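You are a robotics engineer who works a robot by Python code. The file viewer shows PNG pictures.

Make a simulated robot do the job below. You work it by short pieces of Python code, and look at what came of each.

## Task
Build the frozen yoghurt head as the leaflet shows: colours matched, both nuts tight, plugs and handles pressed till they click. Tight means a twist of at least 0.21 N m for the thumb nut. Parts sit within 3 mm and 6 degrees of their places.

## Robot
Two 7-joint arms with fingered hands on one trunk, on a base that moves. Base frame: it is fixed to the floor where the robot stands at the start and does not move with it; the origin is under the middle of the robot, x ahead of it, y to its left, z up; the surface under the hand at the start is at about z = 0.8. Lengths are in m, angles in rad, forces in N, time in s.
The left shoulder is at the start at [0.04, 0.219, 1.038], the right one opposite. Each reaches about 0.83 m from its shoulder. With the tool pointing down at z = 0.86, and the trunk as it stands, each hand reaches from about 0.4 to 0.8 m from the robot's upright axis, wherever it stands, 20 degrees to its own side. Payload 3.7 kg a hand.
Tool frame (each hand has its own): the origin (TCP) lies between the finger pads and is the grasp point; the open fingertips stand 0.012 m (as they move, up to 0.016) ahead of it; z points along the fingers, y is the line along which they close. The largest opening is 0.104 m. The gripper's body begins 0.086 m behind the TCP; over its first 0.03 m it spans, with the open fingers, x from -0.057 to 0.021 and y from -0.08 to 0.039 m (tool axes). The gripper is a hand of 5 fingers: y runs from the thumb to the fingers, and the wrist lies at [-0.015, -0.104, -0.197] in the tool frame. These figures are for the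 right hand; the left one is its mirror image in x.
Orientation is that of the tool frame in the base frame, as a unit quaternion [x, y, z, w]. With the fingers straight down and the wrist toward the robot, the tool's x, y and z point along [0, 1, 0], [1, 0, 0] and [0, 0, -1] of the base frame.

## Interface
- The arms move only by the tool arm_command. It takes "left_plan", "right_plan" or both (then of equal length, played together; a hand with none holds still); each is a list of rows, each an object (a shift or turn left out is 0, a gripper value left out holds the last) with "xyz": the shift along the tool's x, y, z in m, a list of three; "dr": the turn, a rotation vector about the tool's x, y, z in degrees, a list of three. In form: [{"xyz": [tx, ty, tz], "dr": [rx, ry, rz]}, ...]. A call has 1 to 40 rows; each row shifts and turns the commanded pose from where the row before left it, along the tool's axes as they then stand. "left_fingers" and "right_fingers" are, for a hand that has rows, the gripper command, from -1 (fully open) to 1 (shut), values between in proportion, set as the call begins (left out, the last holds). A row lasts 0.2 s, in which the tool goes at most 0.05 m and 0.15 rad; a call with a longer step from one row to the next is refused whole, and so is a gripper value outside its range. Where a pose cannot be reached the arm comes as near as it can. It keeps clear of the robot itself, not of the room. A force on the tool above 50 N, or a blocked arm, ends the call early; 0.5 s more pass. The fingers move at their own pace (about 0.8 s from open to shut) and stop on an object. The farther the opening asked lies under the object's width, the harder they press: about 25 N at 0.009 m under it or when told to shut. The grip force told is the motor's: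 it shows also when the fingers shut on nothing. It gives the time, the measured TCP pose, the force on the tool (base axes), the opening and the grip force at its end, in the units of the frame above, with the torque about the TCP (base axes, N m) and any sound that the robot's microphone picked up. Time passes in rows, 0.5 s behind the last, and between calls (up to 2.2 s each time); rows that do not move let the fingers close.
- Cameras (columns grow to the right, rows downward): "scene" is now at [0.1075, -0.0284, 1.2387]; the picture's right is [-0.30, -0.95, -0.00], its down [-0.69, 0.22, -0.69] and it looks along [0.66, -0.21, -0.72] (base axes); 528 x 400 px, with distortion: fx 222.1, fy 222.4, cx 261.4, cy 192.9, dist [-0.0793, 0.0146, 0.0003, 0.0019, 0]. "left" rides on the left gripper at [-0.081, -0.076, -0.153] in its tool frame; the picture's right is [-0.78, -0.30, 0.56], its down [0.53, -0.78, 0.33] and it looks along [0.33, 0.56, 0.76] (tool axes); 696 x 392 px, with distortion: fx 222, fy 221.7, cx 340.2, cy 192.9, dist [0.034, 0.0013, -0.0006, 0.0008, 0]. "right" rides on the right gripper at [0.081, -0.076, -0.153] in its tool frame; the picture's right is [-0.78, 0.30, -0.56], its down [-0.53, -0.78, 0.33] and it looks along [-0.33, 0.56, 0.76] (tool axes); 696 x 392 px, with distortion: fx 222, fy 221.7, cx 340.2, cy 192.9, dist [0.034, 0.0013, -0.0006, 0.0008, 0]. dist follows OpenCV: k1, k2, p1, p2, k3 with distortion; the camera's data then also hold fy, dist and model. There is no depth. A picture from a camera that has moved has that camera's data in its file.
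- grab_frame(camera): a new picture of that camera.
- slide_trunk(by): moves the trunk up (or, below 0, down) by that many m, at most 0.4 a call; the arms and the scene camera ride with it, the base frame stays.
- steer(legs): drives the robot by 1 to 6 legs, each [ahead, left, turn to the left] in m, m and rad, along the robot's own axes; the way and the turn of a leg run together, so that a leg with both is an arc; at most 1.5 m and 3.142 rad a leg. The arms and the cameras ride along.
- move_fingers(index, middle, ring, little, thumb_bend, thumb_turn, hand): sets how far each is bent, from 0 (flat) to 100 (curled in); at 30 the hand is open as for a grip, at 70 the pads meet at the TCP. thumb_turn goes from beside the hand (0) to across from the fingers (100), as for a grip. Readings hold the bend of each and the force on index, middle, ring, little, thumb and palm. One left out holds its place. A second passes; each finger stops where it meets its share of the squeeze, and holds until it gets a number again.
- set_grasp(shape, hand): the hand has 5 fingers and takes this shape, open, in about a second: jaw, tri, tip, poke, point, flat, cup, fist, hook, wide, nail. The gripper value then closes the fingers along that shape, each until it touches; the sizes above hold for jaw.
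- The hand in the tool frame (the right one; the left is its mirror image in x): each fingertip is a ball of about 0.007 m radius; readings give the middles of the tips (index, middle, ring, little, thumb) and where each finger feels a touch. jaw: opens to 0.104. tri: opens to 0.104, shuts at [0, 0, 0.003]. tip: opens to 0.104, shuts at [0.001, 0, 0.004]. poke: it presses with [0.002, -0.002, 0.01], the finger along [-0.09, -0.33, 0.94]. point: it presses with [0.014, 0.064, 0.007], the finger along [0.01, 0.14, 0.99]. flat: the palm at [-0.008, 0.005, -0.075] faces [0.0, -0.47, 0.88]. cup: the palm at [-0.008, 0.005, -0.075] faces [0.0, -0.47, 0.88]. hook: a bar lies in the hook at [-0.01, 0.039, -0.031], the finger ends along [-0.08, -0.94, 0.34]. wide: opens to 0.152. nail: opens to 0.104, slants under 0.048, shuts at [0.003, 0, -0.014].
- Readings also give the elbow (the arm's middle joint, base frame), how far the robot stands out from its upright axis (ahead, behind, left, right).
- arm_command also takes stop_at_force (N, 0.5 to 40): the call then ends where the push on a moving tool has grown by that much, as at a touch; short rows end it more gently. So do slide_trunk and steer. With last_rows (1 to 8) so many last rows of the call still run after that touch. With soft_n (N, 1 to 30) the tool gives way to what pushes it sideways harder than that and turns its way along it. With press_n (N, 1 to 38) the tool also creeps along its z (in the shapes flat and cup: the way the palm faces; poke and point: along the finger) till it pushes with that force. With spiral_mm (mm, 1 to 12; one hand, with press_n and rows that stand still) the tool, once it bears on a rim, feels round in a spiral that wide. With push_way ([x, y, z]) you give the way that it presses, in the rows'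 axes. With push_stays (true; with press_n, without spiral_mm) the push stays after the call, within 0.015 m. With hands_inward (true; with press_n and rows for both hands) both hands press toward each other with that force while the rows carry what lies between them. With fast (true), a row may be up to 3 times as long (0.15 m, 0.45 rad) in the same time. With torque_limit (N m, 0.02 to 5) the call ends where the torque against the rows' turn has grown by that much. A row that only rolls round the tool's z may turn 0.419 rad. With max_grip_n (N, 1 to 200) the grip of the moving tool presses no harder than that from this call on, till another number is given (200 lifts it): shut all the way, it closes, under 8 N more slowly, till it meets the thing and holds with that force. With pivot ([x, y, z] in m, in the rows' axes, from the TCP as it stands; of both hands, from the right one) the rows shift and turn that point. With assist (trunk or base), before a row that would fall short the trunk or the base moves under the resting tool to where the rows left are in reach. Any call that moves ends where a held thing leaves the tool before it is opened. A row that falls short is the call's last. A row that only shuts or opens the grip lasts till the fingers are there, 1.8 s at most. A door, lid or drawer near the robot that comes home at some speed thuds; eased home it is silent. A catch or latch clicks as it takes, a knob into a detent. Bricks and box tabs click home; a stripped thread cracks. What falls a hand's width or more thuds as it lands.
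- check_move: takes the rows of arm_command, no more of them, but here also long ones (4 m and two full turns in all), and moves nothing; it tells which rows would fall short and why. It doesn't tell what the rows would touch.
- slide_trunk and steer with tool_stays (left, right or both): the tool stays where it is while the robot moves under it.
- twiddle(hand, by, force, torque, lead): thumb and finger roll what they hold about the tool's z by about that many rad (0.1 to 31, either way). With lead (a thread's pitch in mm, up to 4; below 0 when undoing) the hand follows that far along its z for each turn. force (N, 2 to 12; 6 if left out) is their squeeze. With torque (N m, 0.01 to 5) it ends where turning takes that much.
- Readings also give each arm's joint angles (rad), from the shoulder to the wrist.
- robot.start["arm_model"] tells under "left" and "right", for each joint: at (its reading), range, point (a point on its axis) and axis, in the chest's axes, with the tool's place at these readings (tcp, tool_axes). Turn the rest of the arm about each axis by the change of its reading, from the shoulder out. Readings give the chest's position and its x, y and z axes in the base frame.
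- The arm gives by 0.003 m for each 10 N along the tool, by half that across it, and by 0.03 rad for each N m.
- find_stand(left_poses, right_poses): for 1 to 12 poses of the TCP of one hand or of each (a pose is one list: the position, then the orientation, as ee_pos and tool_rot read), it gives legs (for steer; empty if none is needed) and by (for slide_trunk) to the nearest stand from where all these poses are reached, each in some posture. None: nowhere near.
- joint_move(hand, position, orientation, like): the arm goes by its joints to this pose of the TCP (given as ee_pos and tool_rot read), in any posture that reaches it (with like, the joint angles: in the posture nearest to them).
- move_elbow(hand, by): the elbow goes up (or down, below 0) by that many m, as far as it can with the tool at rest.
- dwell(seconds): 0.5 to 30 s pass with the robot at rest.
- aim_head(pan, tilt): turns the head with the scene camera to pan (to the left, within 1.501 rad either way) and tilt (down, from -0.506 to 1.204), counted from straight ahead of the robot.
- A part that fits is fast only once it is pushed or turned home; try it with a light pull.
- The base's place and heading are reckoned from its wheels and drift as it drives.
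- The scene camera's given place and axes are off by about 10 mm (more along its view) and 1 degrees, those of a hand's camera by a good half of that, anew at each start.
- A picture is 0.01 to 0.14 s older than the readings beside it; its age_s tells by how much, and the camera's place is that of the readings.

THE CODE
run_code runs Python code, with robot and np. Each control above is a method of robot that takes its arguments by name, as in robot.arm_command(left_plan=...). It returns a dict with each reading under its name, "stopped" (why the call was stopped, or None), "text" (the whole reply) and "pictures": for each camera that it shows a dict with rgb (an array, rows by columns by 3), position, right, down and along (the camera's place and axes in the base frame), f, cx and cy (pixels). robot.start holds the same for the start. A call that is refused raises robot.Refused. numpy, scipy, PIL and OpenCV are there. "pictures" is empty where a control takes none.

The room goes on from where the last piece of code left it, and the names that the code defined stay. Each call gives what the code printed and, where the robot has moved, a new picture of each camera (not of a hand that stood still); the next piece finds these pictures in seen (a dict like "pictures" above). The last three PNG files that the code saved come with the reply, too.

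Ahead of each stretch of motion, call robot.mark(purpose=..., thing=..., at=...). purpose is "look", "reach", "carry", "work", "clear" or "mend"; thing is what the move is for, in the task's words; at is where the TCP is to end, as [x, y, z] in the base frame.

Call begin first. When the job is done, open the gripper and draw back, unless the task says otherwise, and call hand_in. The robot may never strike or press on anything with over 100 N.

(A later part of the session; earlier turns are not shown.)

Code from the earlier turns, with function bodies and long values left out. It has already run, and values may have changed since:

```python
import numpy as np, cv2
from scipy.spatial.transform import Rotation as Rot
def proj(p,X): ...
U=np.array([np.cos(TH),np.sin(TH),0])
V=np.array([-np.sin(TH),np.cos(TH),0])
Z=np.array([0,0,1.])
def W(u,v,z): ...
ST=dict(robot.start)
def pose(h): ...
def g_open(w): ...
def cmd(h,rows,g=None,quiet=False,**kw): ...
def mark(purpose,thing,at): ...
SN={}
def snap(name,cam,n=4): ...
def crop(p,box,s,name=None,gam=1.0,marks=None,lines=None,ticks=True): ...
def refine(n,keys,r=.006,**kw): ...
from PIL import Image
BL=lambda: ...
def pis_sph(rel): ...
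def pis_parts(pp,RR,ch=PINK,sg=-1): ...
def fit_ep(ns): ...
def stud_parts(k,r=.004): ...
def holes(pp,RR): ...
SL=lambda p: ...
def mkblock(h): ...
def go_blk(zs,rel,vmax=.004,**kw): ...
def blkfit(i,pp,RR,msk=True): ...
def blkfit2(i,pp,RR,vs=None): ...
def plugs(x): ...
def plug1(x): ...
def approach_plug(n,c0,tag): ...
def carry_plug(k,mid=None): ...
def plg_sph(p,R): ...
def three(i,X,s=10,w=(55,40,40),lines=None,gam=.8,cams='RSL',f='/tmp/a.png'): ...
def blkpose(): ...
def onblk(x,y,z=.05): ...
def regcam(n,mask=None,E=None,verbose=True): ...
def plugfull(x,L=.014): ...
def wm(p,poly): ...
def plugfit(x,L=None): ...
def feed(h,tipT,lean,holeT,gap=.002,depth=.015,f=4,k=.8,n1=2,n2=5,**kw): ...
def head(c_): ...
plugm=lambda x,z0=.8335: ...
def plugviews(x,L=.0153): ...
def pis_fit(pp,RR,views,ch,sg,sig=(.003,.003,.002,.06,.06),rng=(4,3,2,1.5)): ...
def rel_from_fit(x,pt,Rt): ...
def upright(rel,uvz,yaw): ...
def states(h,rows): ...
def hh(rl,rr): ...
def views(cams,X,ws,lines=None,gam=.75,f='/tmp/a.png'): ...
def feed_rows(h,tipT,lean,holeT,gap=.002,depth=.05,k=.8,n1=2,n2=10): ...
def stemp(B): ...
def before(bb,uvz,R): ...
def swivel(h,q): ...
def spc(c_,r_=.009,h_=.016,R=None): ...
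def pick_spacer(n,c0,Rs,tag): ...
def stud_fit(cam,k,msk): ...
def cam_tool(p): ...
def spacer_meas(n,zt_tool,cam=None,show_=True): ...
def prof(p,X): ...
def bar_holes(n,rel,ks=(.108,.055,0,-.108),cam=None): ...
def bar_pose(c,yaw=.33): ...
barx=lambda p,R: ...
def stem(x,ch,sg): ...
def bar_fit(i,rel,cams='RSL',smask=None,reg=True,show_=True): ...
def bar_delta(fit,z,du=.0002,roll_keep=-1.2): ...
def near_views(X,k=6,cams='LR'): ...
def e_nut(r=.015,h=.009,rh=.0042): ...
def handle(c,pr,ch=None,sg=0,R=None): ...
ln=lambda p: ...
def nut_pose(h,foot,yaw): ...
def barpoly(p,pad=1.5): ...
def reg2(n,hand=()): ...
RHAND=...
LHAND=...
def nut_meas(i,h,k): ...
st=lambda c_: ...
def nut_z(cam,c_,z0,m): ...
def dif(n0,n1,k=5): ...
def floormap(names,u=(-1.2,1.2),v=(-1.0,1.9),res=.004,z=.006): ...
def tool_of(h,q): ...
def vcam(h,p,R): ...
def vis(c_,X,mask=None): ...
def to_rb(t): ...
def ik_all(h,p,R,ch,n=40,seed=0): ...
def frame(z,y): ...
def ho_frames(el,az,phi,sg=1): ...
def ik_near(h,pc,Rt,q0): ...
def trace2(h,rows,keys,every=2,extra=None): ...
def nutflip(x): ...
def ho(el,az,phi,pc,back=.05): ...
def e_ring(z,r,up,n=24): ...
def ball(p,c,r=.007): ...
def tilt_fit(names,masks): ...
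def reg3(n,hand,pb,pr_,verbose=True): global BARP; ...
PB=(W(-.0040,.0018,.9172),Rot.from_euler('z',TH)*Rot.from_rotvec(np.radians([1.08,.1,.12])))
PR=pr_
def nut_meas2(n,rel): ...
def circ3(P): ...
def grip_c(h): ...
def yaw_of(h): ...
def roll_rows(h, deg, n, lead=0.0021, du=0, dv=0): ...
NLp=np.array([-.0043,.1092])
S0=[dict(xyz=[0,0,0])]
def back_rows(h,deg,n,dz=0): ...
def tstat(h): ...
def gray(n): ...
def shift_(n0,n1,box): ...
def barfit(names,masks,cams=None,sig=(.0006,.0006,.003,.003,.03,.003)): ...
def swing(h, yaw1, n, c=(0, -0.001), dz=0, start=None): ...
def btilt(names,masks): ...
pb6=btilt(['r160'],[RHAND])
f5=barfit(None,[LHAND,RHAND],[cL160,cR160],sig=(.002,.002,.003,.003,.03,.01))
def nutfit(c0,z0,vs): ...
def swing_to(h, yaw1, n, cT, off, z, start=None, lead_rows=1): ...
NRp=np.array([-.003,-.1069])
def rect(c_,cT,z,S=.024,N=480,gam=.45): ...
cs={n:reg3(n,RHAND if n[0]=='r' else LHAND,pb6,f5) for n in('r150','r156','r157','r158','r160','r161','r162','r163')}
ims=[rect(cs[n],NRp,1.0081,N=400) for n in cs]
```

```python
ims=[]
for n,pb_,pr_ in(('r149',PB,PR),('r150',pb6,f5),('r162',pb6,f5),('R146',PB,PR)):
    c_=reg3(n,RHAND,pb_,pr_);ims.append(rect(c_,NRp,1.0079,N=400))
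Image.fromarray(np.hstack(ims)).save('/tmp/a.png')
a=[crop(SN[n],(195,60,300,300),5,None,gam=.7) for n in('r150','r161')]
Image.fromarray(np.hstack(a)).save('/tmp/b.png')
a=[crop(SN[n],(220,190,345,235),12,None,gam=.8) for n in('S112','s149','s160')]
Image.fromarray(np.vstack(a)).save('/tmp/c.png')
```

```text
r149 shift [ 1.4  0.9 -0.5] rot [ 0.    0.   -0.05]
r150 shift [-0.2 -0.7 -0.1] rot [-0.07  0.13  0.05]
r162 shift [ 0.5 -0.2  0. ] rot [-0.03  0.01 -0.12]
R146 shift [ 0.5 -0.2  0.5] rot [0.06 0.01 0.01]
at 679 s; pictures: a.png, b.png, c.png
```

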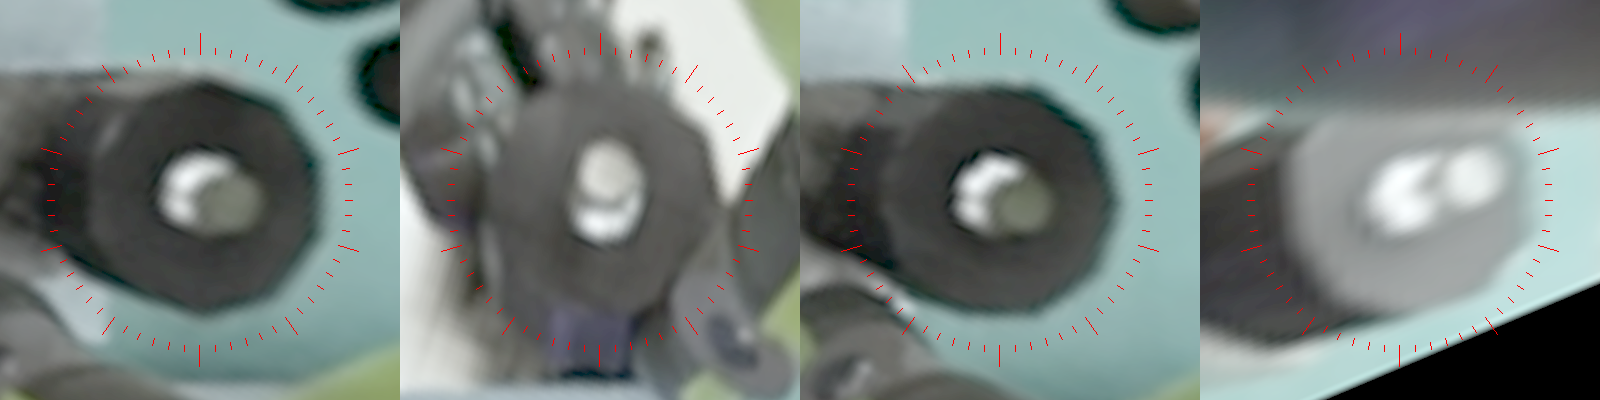

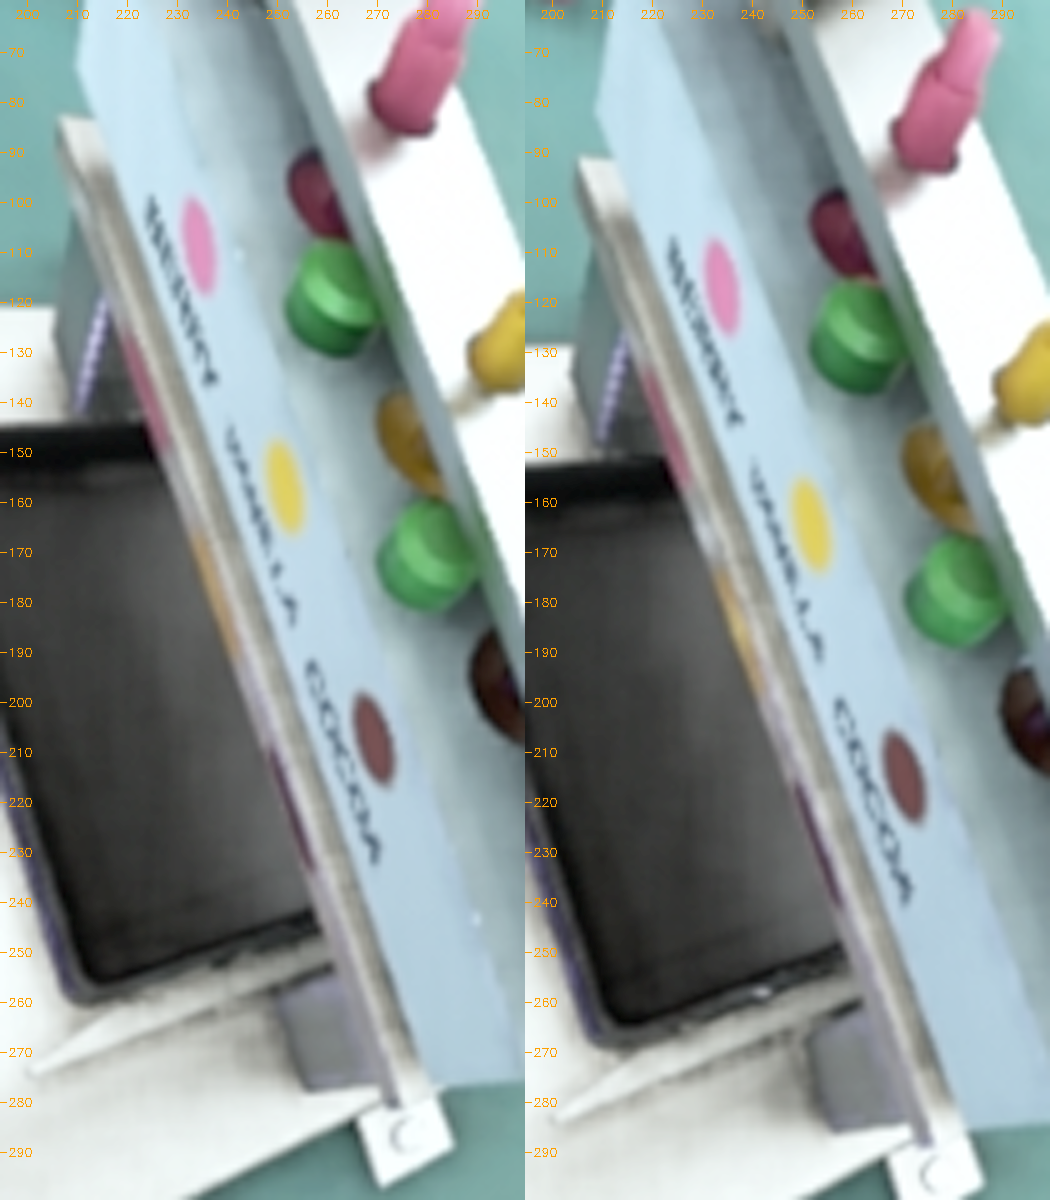

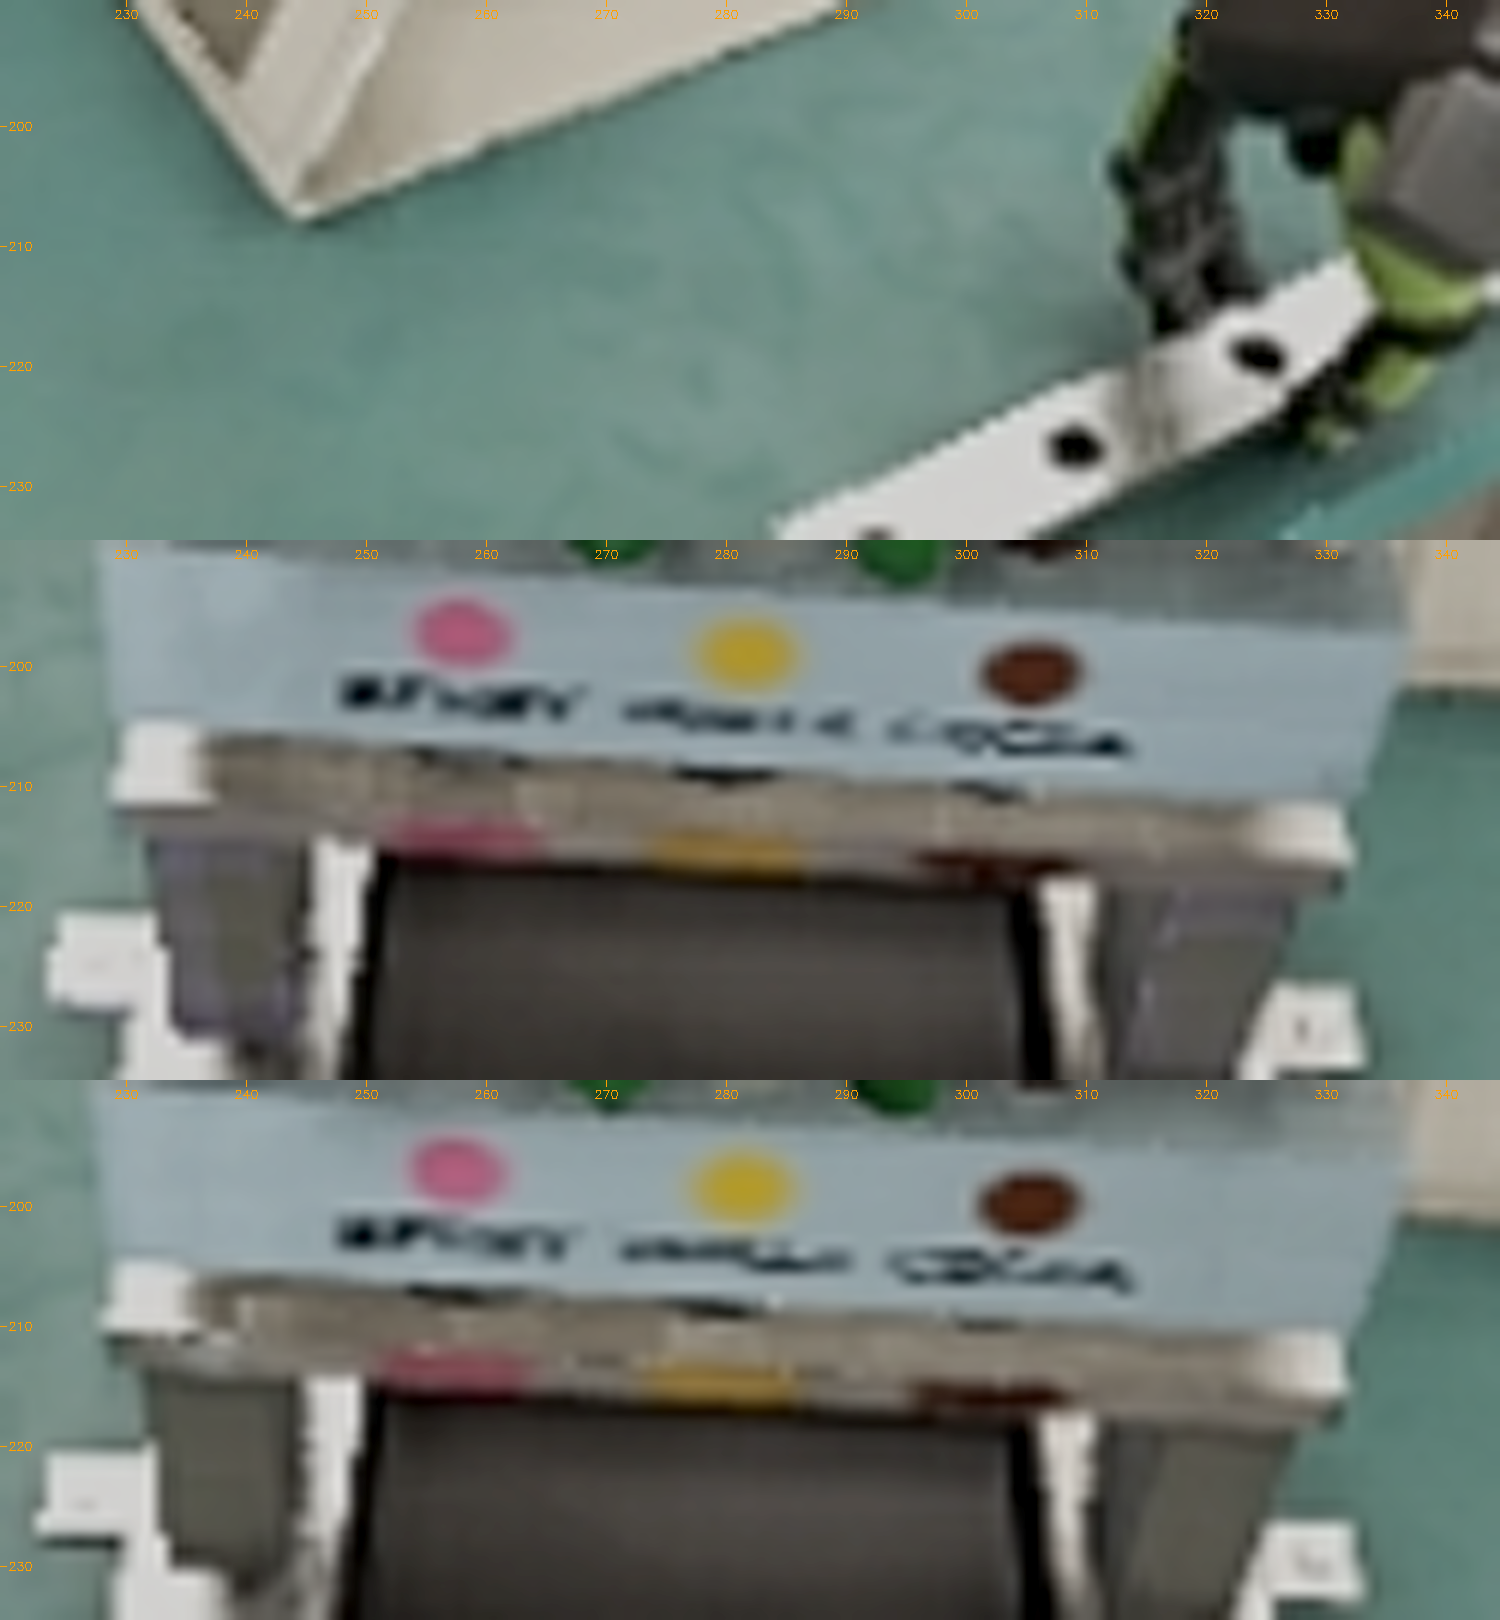

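```python
def nut_torque(h,c=None):
    p,R=pose(h);c=np.array([0,-.001,0]) if c is None else c;F=np.array(ST[h+'_force']);M=np.array(ST[h+'_moment'])
    return round(float(M[2]-np.cross(R.apply(c),F)[2]),3),np.round(R.inv().apply(F),1)
print(nut_torque('right'))
rows=S0+[dict(xyz=[.0008,0,0],dr=[0,0,-3.])]*3
r=cmd('right',rows,1,max_grip_n=200,torque_limit=.2);tstat('right');print(ST['right_bend'],nut_torque('right'))
snap('r164','right');snap('l164','left');c_=reg3('r164',RHAND,pb6,f5)
Image.fromarray(np.hstack([rect(cs['r163'],NRp,1.0081),rect(c_,NRp,1.0081)])).save('/tmp/a.png')
```

```text
(-0.199, array([ 1.3,  0.9, -0.4]))
right T [-0.0017 -0.1043  1.0081] F [1.3, 2.2, 0.0] M [-0.03, -0.04, -0.38] w 0.0181 gf 25.7 ff [8.1, 19.5, 0.1, 0.1, 27.3, 0.0]
stopped: stopped in row 4 (right hand): the torque grew by the amount asked; the commanded pose is now the measured one | time: 680.8 | right joints allow a turn about the tool's z of: [5.061, -1.047] | stopped in row 4 (right hand): the torque grew by the amount asked; the commanded pose is now the measured one
yaw -18.9 M [-0.03, -0.04, -0.38] F [1.3, 2.2, 0.0] tips [[0.0099, 0.014], [-0.0092, 0.017], [0.0048, -0.0186]] heard None
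[65.0, 62.0, 100.0, 100.0, 61.0, 100.0] (-0.377, array([ 2.6, -0.1, -0.1]))
r164 shift [-0.4  0.2 -1.3] rot [ 0.01  0.04 -0.03]
at 681 s; pictures: scene, right, a.png
```

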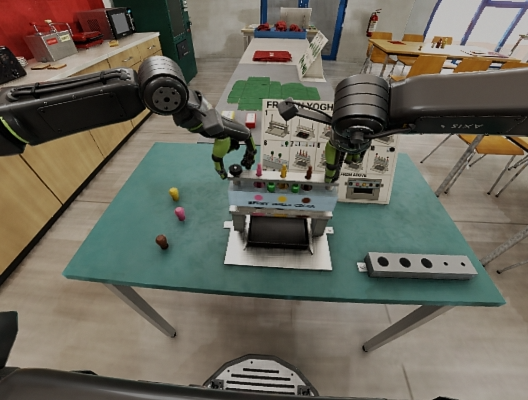

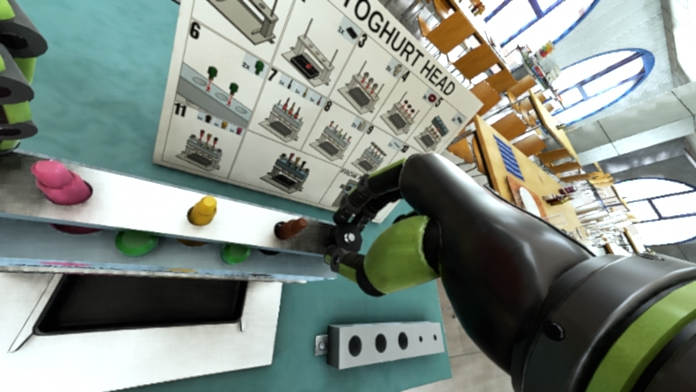

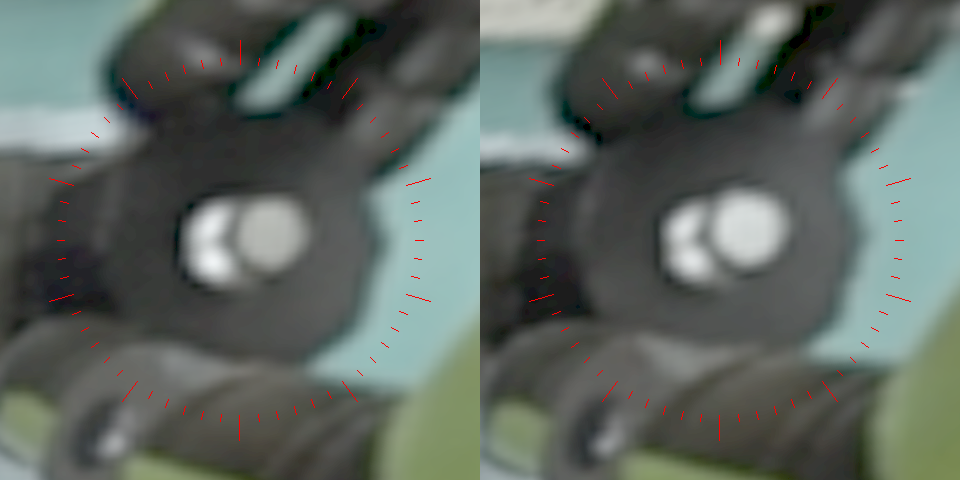

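```python
hh(swing('left',-18,3,(0,-.0006)),S0*3)
mark('mend','left thumb nut',pose('left')[0])
r=cmd('left',S0*2,1,max_grip_n=14);cL=grip_c('left');tstat('left');print('right',nut_torque('right'))
r=cmd('left',roll_rows('left',-27,3,lead=.0017),None,pivot=[0,-.0006,0],torque_limit=.35);tstat('left');print('left',nut_torque('left'),'right',nut_torque('right'));tstat('right')
snap('r165','right');snap('l165','left');c_=reg3('r165',RHAND,pb6,f5)
Image.fromarray(np.hstack([rect(reg3('r164',RHAND,pb6,f5),NRp,1.0081),rect(c_,NRp,1.0081)])).save('/tmp/a.png')
```

```text
hand to hand [0.05 0.03 0.02]
left T [-0.0044  0.1087  1.0104] F [2.5, -0.7, 1.1] M [-0.03, -0.01, -0.01] w 0.0188 gf 12.4 ff [6.2, 5.1, 0.0, 0.0, 9.7, 0.1]
stopped: None | time: 683.4 | left joints allow a turn about the tool's z of: [2.618, -3.142]
touch (array([-0.0001,  0.0002]), np.float64(0.014409567680211965)) tips (array([ 0.0003, -0.0002]), np.float64(0.019923279824818545))
yaw -44.9 M [-0.03, -0.01, -0.01] F [2.5, -0.7, 1.1] tips [[-0.0101, 0.0168], [0.0089, 0.0178], [-0.0001, -0.0201]] heard None
right (-0.349, array([ 1. , -0.6, -0.4]))
left T [-0.0047  0.1076  1.0109] F [1.4, 0.6, -0.7] M [-0.01, -0.01, -0.06] w 0.0186 gf 13.6 ff [9.2, 7.3, 0.1, 0.1, 13.2, 0.0]
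stopped: None | time: 684.5 | left joints allow a turn about the tool's z of: [3.142, -2.618]
yaw -17.8 M [-0.01, -0.01, -0.06] F [1.4, 0.6, -0.7] tips [[-0.0085, 0.0161], [0.0088, 0.0171], [-0.0001, -0.0201]] heard None
left (-0.059, array([1.3, 0.9, 0.7])) right (-0.357, array([3.4, 0.7, 0.7]))
yaw -18.9 M [-0.04, 0.01, -0.36] F [2.5, 2.4, -0.8] tips [[0.0088, 0.0145], [-0.0092, 0.017], [0.004, -0.0179]] heard None
r165 shift [-0.5 -0.2 -1.5] rot [ 0.02  0.02 -0.01]
r164 shift [-0.4  0.2 -1.3] rot [ 0.01  0.04 -0.03]
at 685 s; pictures: scene, left, a.png
```

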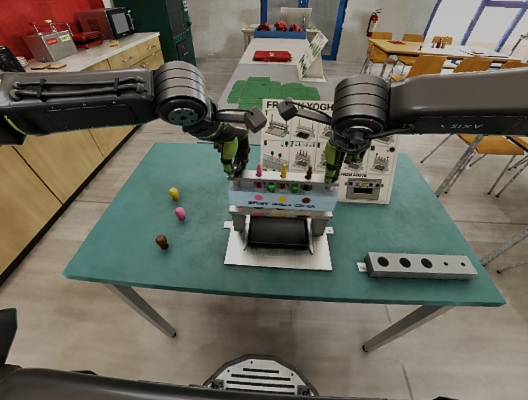

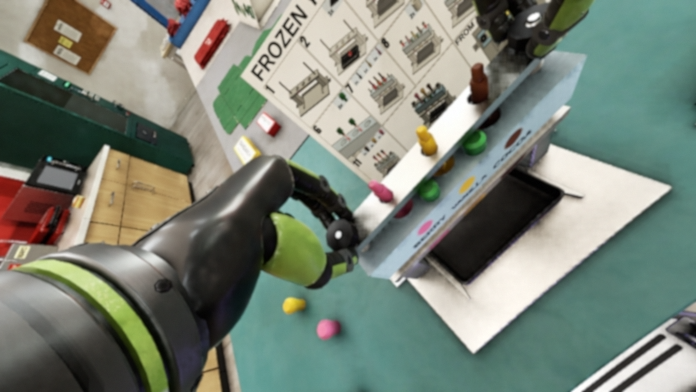

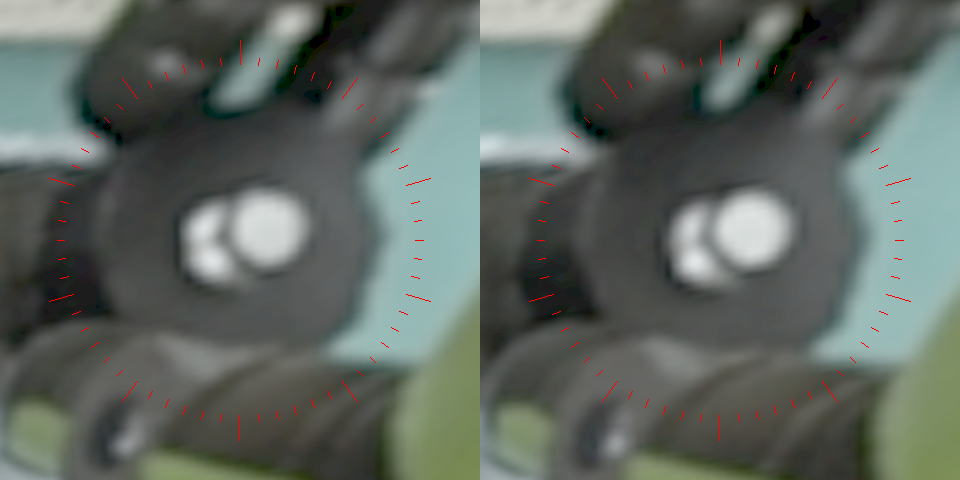

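```python
r=cmd('left',roll_rows('left',28,3,lead=.0017),None,pivot=[0,-.0006,0],torque_limit=.3);tstat('left');print('left',nut_torque('left'),'right',nut_torque('right'))
snap('l166','left')
cl={n:reg3(n,LHAND,pb6,f5) for n in('l152','l160','l163','l164','l166')}
Image.fromarray(np.hstack([rect(cl[n],NLp,1.0105,N=360,S=.02,gam=.5) for n in cl])).save('/tmp/a.png')
```

```text
left T [-0.0042  0.1093  1.0104] F [4.6, 2.1, -0.1] M [-0.02, 0.03, 0.11] w 0.0186 gf 14.1 ff [8.4, 9.6, 0.0, 0.0, 14.1, 0.0]
stopped: None | time: 685.5 | left joints allow a turn about the tool's z of: [2.618, -3.142]
yaw -45.7 M [-0.02, 0.03, 0.11] F [4.6, 2.1, -0.1] tips [[-0.0085, 0.0171], [0.0087, 0.016], [-0.0022, -0.0196]] heard None
left (0.115, array([5. , 0.4, 0.1])) right (-0.378, array([ 2.2, -1.1, -1.2]))
l152 shift [-0.3 -0.2 -0. ] rot [-0.04 -0.05 -0.02]
l160 shift [-0.1 -0.1  0.1] rot [-0.   -0.03 -0.03]
l163 shift [0.5 0.3 0. ] rot [-0.02 -0.04 -0.07]
l164 shift [-0.2 -0.6  0.3] rot [-0.06 -0.06 -0.02]
l166 shift [1.2 0.5 0.3] rot [-0.09 -0.08 -0.03]
at 686 s; pictures: scene, left, a.png
```

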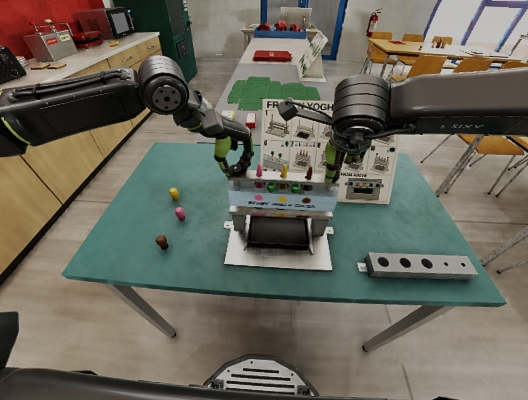

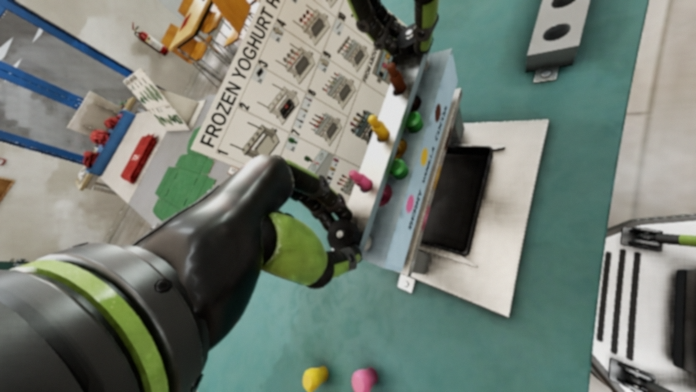

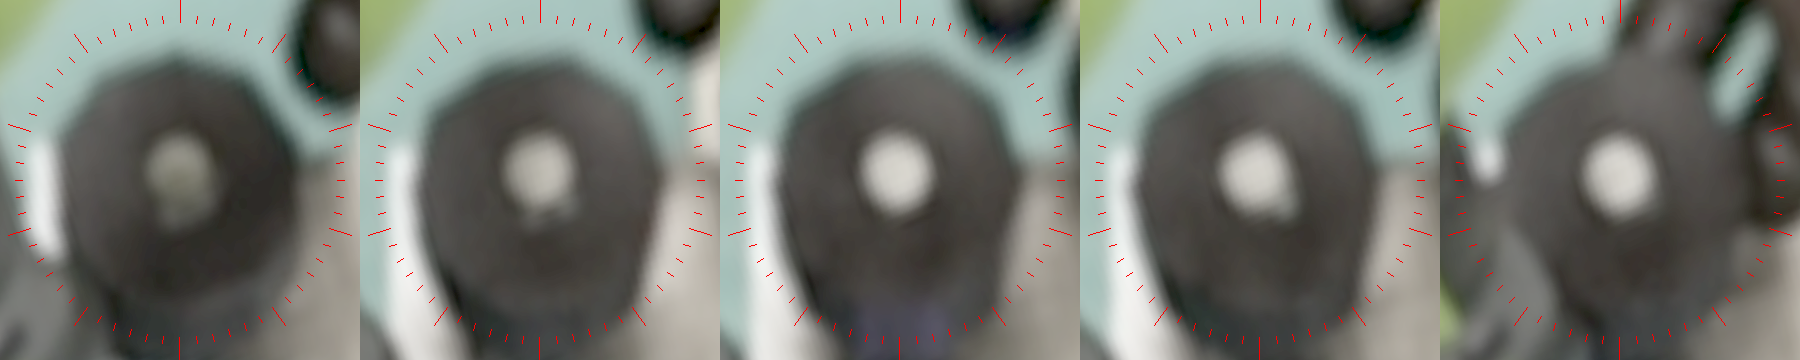

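```python
mark('mend','right thumb nut',pose('right')[0])
rows=[dict(xyz=[.0006,0,0],dr=[0,0,-3.])]*4
r=cmd('right',rows,None,torque_limit=.17);tstat('right');print(ST['right_bend'],nut_torque('right'))
snap('r167','right');snap('l167','left');c_=reg3('r167',RHAND,pb6,f5)
Image.fromarray(np.hstack([rect(reg3('r165',RHAND,pb6,f5),NRp,1.0081),rect(c_,NRp,1.0081)])).save('/tmp/a.png')
```

```text
right T [-0.0024 -0.1054  1.009 ] F [-3.9, -2.4, 0.0] M [-0.01, -0.01, -0.37] w 0.0179 gf 25.2 ff [8.6, 19.5, 0.0, 0.1, 24.4, 0.1]
stopped: None | time: 686.7 | right joints allow a turn about the tool's z of: [5.236, -0.873]
yaw -7.1 M [-0.01, -0.01, -0.37] F [-3.9, -2.4, 0.0] tips [[0.0103, 0.0141], [-0.0083, 0.0159], [-0.0075, -0.0205]] heard None
[65.0, 63.0, 100.0, 100.0, 62.0, 100.0] (-0.374, array([-3.7, -2.7,  0.1]))
r167 shift [0.  0.4 0.4] rot [-0.01 -0.09 -0.01]
r165 shift [-0.5 -0.2 -1.5] rot [ 0.02  0.02 -0.01]
at 687 s; pictures: scene, right, a.png
```

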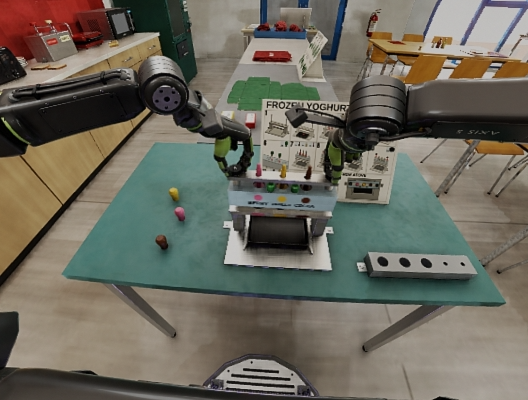

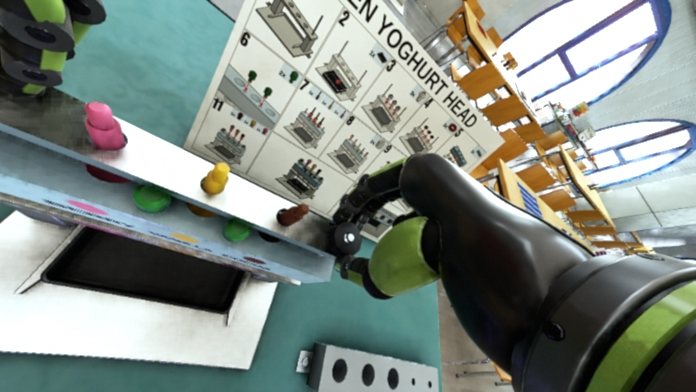

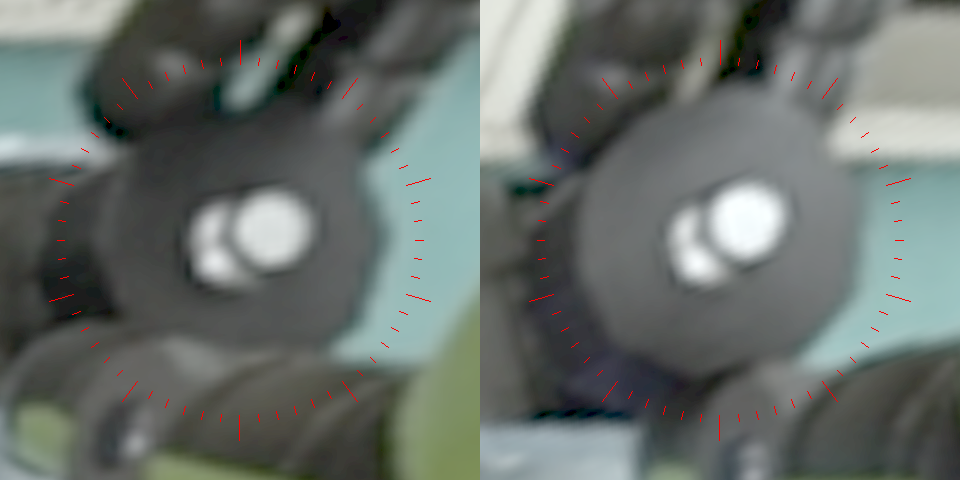

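```python
r=cmd('right',roll_rows('right',-20,4,lead=.0017),None,pivot=[-.0005,-.002,0],torque_limit=.2);tstat('right');print(ST['right_bend'],nut_torque('right'))
snap('r168','right');snap('l168','left');c1=reg3('r168',RHAND,pb6,f5)
Image.fromarray(np.hstack([rect(c_,NRp,1.0081),rect(c1,NRp,1.0081)])).save('/tmp/a.png')
for n in('l166','l167','l168'): refine(n,[]);_=btilt([n],[LHAND])
```

```text
right T [-0.0023 -0.1059  1.0091] F [-5.2, -4.7, 1.1] M [-0.03, 0.02, -0.2] w 0.0178 gf 25.0 ff [10.6, 17.7, 0.0, 0.0, 25.3, 0.0]
stopped: None | time: 687.9 | right joints allow a turn about the tool's z of: [5.585, -0.524]
yaw 13.0 M [-0.03, 0.02, -0.2] F [-5.2, -4.7, 1.1] tips [[0.0103, 0.0141], [-0.0083, 0.0159], [-0.0039, -0.0195]] heard None
[65.0, 63.0, 100.0, 100.0, 62.0, 100.0] (-0.205, array([-4.9, -5. , -1.1]))
r168 shift [ 0.6  0.2 -1.4] rot [-0.02  0.    0.1 ]
l166 refined on 19 [ 0.3  0.5  0.8 -0.2 -0.9  0.6]
pos [-0.0053  0.0012  0.917 ] rot(u,v,z) deg [0.67 0.12 0.41] sd [0.15 0.63 0.85] [0.22 0.18 0.1 ] pts 176 inl 169
block top at studs L,R [0.9682, 0.9657]
l167 refined on 19 [-0.8  1.3 -0.5  0.4  1.5  0.4]
pos [-0.0046  0.0009  0.916 ] rot(u,v,z) deg [0.63 0.21 0.27] sd [0.15 0.67 0.88] [0.22 0.18 0.1 ] pts 184 inl 179
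block top at studs L,R [0.9672, 0.9648]
l168 refined on 19 [-0.8  1.3 -0.5  0.3  1.6  0.4]
pos [-0.0046  0.0012  0.9162] rot(u,v,z) deg [0.53 0.11 0.25] sd [0.16 0.7  0.91] [0.23 0.18 0.1 ] pts 185 inl 177
block top at studs L,R [0.9672, 0.9652]
at 688 s; pictures: scene, right, a.png
```

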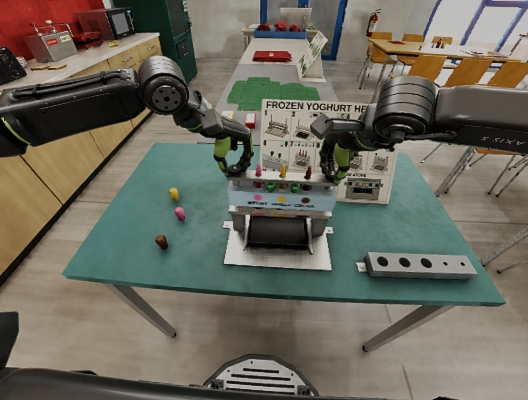

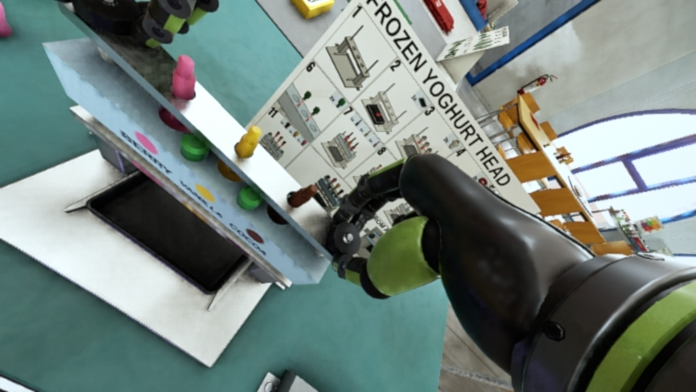

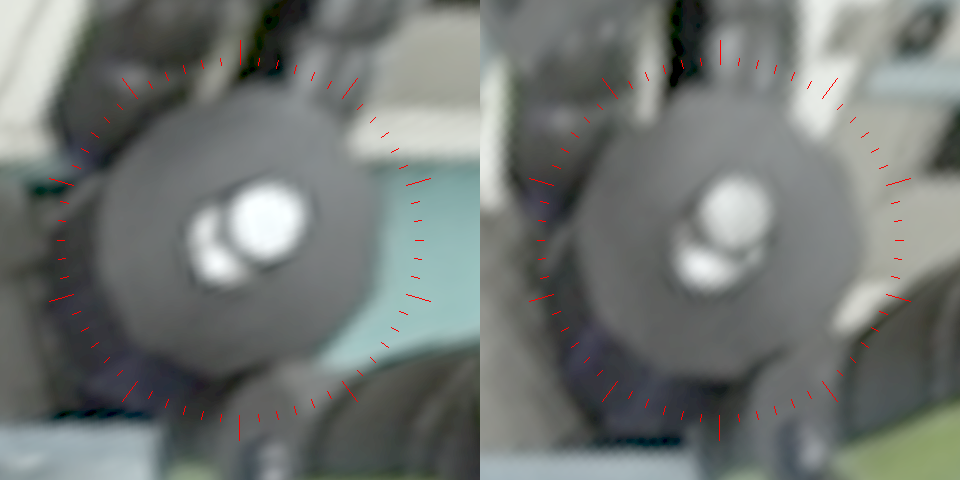

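```python
r=cmd('right',roll_rows('right',-21,3,lead=.0017),None,pivot=[-.0005,-.002,0],torque_limit=.2);tstat('right');print(ST['right_bend'],nut_torque('right'),'left',nut_torque('left'))
snap('r169','right');snap('l169','left');refine('r169',[]);refine('l169',[])
_=btilt(['r169'],[RHAND]);_=btilt(['l169'],[LHAND]);pb7=btilt(['r169','l169'],[RHAND,LHAND])
cR_=reg3('r169',RHAND,pb7,f5);cL_=reg3('l169',LHAND,pb7,f5)
f6=barfit(None,[LHAND,RHAND],[cL_,cR_],sig=(.002,.002,.003,.003,.03,.01))
```

```text
right T [-0.0026 -0.1064  1.0085] F [-3.0, -6.3, 2.8] M [-0.06, 0.08, -0.17] w 0.0178 gf 25.0 ff [10.9, 16.7, 0.1, 0.1, 25.3, 0.0]
stopped: None | time: 688.9 | right joints allow a turn about the tool's z of: [5.934, -0.175]
yaw 34.0 M [-0.06, 0.08, -0.17] F [-3.0, -6.3, 2.8] tips [[0.0097, 0.0153], [-0.0078, 0.0152], [-0.0011, -0.0201]] heard None
[64.0, 64.0, 100.0, 100.0, 62.0, 100.0] (-0.175, array([-5.1, -4.8, -2.7])) left (0.033, array([ 3.5, -1.3, -0.5]))
r169 refined on 9 [ 0.5 -0.9 -0.3 -0.7  0.1 -0.6]
l169 refined on 18 [-0.8  0.3  0.2  0.6  0.1 -0.8]
pos [-0.0044  0.0009  0.9164] rot(u,v,z) deg [ 0.63 -0.06  0.23] sd [0.09 0.08 0.19] [0.12 0.09 0.05] pts 197 inl 188
block top at studs L,R [0.9676, 0.9652]
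pos [-0.0049  0.001   0.9166] rot(u,v,z) deg [0.43 0.02 0.3 ] sd [0.15 0.66 0.87] [0.23 0.19 0.1 ] pts 171 inl 164
block top at studs L,R [0.9674, 0.9657]
pos [-0.0046  0.0009  0.9164] rot(u,v,z) deg [0.49 0.01 0.21] sd [0.06 0.07 0.11] [0.08 0.08 0.03] pts 362 inl 344
block top at studs L,R [0.9674, 0.9655]
r169 shift [-0.1  0.  -0. ] rot [-0.05  0.06  0.  ]
l169 shift [ 0.2 -0.1 -0. ] rot [ 0.03 -0.02 -0.09]
pos [-0.0042  0.0017  0.9951] rot(u,v,z) deg [-0.21 -1.86 90.38] sd [0.09 0.08 0.14] [0.11 0.26 0.07] pts 428 inl 315
bar top L,R [0.997, 0.9931]
at 689 s; pictures: scene, right
```

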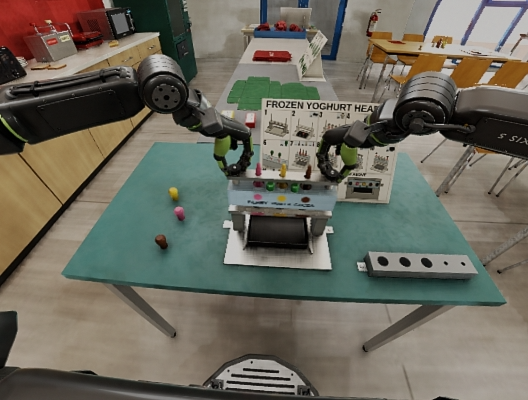

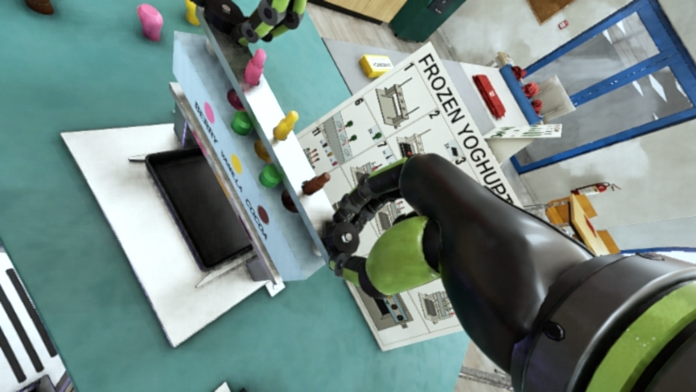

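```python
def swing2(h,yaw1,n,c0,c1,dz=0):
    # turn about the fixed thing now at tool point c0, ending with it at tool point c1
    p,R=pose(h);y0=yaw_of(h);c0=np.array([*c0,0.]);c1=np.array([*c1,0.]);P=p+R.apply(c0);rows=[]
    for i in range(1,n+1):
        R2=Rot.from_euler('z',np.radians((yaw1-y0)/n))*R;p2=P+Z*dz*i/n-R2.apply(c0+(c1-c0)*i/n)
        rows.append(dict(xyz=[float(x) for x in R.inv().apply(p2-p)],dr=[float(x) for x in np.degrees((R.inv()*R2).as_rotvec())]));p,R=p2,R2
    return rows
def nut_in_tool(h):
    f=ST[h+'_fingertips'];return circ3([f[0],f[1],f[4]])[0]
r=cmd('right',S0*2+swing2('right',-51,4,(-.0012,-.0025),(0,-.001),dz=-.0003),g_open(.044))
r=cmd('right',S0*2,1,max_grip_n=22);cR=grip_c('right');tstat('right')
```

```text
right T [-0.0049 -0.107   1.0064] F [0.4, 0.1, 0.7] M [0.0, -0.01, -0.01] w 0.0452 gf 0.1 ff [0.0, 0.0, 0.0, 0.0, 0.0, 0.0]
stopped: None | time: 692.2 | right joints allow a turn about the tool's z of: [4.538, -1.745]
right T [-0.0049 -0.1072  1.0063] F [1.2, 0.1, 0.0] M [0.06, -0.01, -0.01] w 0.0197 gf 22.2 ff [9.3, 10.4, 0.1, 0.0, 19.5, 0.0]
stopped: None | time: 694.1 | right joints allow a turn about the tool's z of: [4.538, -1.745]
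touch (array([0.001 , 0.0005]), np.float64(0.014429143682610203)) tips (array([0.0001, 0.0005]), np.float64(0.019302730280763097))
yaw -50.4 M [0.06, -0.01, -0.01] F [1.2, 0.1, 0.0] tips [[0.0098, 0.0172], [-0.0092, 0.0174], [-0.0003, -0.0188]] heard None
at 694 s; pictures: scene, right
```

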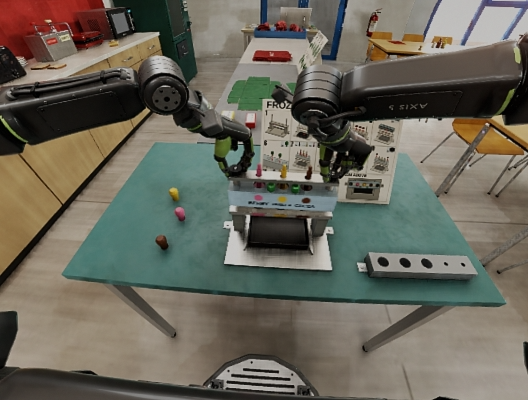

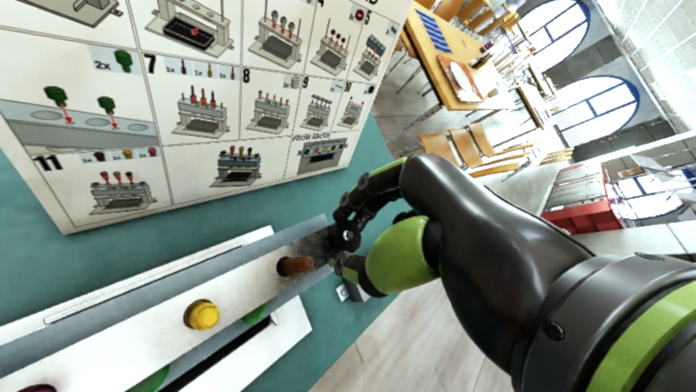

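```python
r=cmd('right',roll_rows('right',-84,6,lead=.0017),None,pivot=[.0003,.0003,0],torque_limit=.3);tstat('right');print(ST['right_bend'],nut_torque('right'),'left',nut_torque('left'))
snap('r170','right');snap('l170','left');refine('r170',[]);refine('l170',[])
_=btilt(['r170'],[RHAND]);_=btilt(['l170'],[LHAND]);pb7=btilt(['r170','l170'],[RHAND,LHAND])
cR_=reg3('r170',RHAND,pb7,f5);cL_=reg3('l170',LHAND,pb7,f5)
f6=barfit(None,[LHAND,RHAND],[cL_,cR_],sig=(.002,.002,.003,.003,.03,.01))
```

```text
right T [-0.0035 -0.1077  1.0072] F [-2.0, -0.4, -0.1] M [0.0, 0.02, -0.03] w 0.0192 gf 22.0 ff [9.9, 12.2, 0.1, 0.0, 21.4, 0.0]
stopped: None | time: 696.2 | right joints allow a turn about the tool's z of: [5.934, -0.175]
yaw 33.8 M [0.0, 0.02, -0.03] F [-2.0, -0.4, -0.1] tips [[0.0093, 0.0168], [-0.0094, 0.0156], [0.0004, -0.0189]] heard None
[63.0, 63.0, 100.0, 100.0, 61.0, 100.0] (-0.03, array([ 0.3, -2. ,  0. ])) left (-0.017, array([ 3.2,  0.1, -0.6]))
r170 refined on 9 [ 0.2  0.1  0.  -1.8 -0.3  0.9]
l170 refined on 18 [-0.5  0.7  0.1  0.3  0.2  0.2]
pos [-0.0047  0.0008  0.9172] rot(u,v,z) deg [0.48 0.22 0.3 ] sd [0.09 0.08 0.19] [0.12 0.09 0.05] pts 199 inl 195
block top at studs L,R [0.9681, 0.9663]
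pos [-0.0047  0.0016  0.9165] rot(u,v,z) deg [0.33 0.01 0.25] sd [0.16 0.67 0.88] [0.23 0.19 0.1 ] pts 166 inl 160
block top at studs L,R [0.9671, 0.9658]
pos [-0.0046  0.0009  0.9167] rot(u,v,z) deg [0.62 0.27 0.35] sd [0.06 0.07 0.13] [0.08 0.08 0.04] pts 369 inl 346
block top at studs L,R [0.9679, 0.9656]
r170 shift [ 0.   0.1 -0.3] rot [0.05 0.   0.02]
l170 shift [ 0.3 -0.8  0. ] rot [0.09 0.1  0.02]
pos [-0.0037  0.0015  0.9949] rot(u,v,z) deg [ 0.04 -0.83 90.22] sd [0.08 0.07 0.12] [0.1  0.27 0.06] pts 420 inl 317
bar top L,R [0.996, 0.9939]
at 696 s; pictures: scene, right
```

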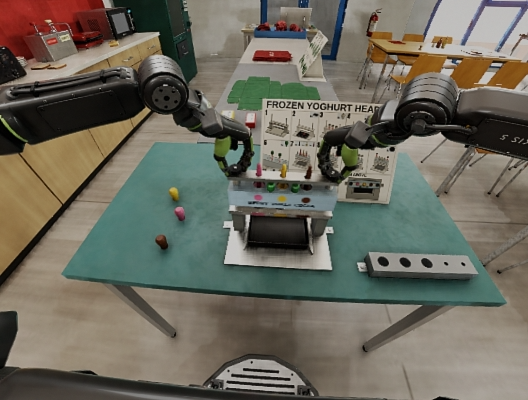

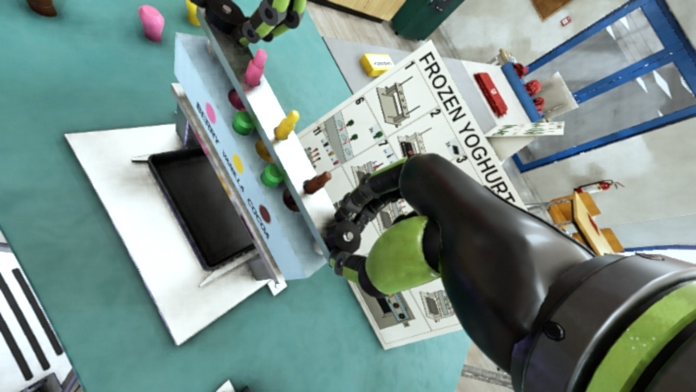

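```python
c0=nut_in_tool('right');print(c0)
r=cmd('right',S0*1+swing2('right',-51,4,c0,(0,-.001),dz=.0004),g_open(.044))
r=cmd('right',S0*2,1,max_grip_n=14);cR=grip_c('right')
r=cmd('right',roll_rows('right',-84,4,lead=.0017),None,pivot=[*cR,0],torque_limit=.3);tstat('right');print(nut_torque('right'),'left',nut_torque('left'))
snap('r171','right');snap('l171','left');refine('r171',[]);refine('l171',[])
_=btilt(['r171'],[RHAND]);_=btilt(['l171'],[LHAND]);pb7=btilt(['r171','l171'],[RHAND,LHAND])
cR_=reg3('r171',RHAND,pb7,f5);cL_=reg3('l171',LHAND,pb7,f5)
f6=barfit(None,[LHAND,RHAND],[cL_,cR_],sig=(.002,.002,.003,.003,.03,.01))
```

```text
[ 0.001  -0.0001]
right T [-0.0037 -0.1067  1.0091] F [-0.8, 0.9, -0.3] M [-0.02, 0.01, 0.0] w 0.044 gf 0.1 ff [0.0, 0.1, 0.2, 0.0, 0.0, 0.0]
stopped: None | time: 698.6 | right joints allow a turn about the tool's z of: [4.538, -1.745]
right T [-0.0038 -0.1067  1.0086] F [0.2, -0.6, -0.6] M [0.01, 0.03, 0.03] w 0.0242 gf 10.7 ff [4.2, 4.2, 0.1, 0.1, 8.7, 0.0]
stopped: None | time: 700.1 | right joints allow a turn about the tool's z of: [4.538, -1.745]
touch (array([-0.0004,  0.    ]), np.float64(0.014509469571901709)) tips (array([0.0011, 0.0003]), np.float64(0.020484581178750752))
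right T [-0.0034 -0.1076  1.0099] F [-3.5, 2.3, -0.7] M [-0.02, 0.07, -0.05] w 0.0222 gf 14.0 ff [6.5, 6.7, 0.0, 0.0, 13.4, 0.1]
stopped: None | time: 701.4 | right joints allow a turn about the tool's z of: [5.934, -0.175]
yaw 32.9 M [-0.02, 0.07, -0.05] F [-3.5, 2.3, -0.7] tips [[0.0076, 0.0182], [-0.0096, 0.0167], [0.0021, -0.0195]] heard None
(-0.047, array([ 3.3, -2.6,  0.5])) left (0.024, array([4.1, 0.3, 0.2]))
r171 refined on 10 [ 0.  -0.   0.3 -0.6 -0.3  0.1]
l171 refined on 18 [-0.4  0.5 -0.   0.6  0.2  0.2]
pos [-0.0044  0.0007  0.9158] rot(u,v,z) deg [0.3  0.13 0.36] sd [0.09 0.08 0.19] [0.12 0.09 0.05] pts 202 inl 192
block top at studs L,R [0.9664, 0.9653]
pos [-0.0046  0.0015  0.916 ] rot(u,v,z) deg [0.07 0.13 0.26] sd [0.15 0.68 0.89] [0.23 0.19 0.1 ] pts 171 inl 168
block top at studs L,R [0.9661, 0.9659]
pos [-0.0044  0.0008  0.9157] rot(u,v,z) deg [0.28 0.17 0.35] sd [0.06 0.07 0.12] [0.08 0.07 0.03] pts 375 inl 360
block top at studs L,R [0.9662, 0.9651]
r171 shift [ 0.   0.1 -0.2] rot [-0.01  0.02 -0.01]
l171 shift [ 0.2 -0.7 -0.4] rot [0.07 0.   0.03]
pos [-0.0041  0.0016  0.9945] rot(u,v,z) deg [ 0.03 -1.18 90.56] sd [0.09 0.08 0.13] [0.1  0.25 0.06] pts 417 inl 319
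bar top L,R [0.9959, 0.993]
at 701 s; pictures: scene
```

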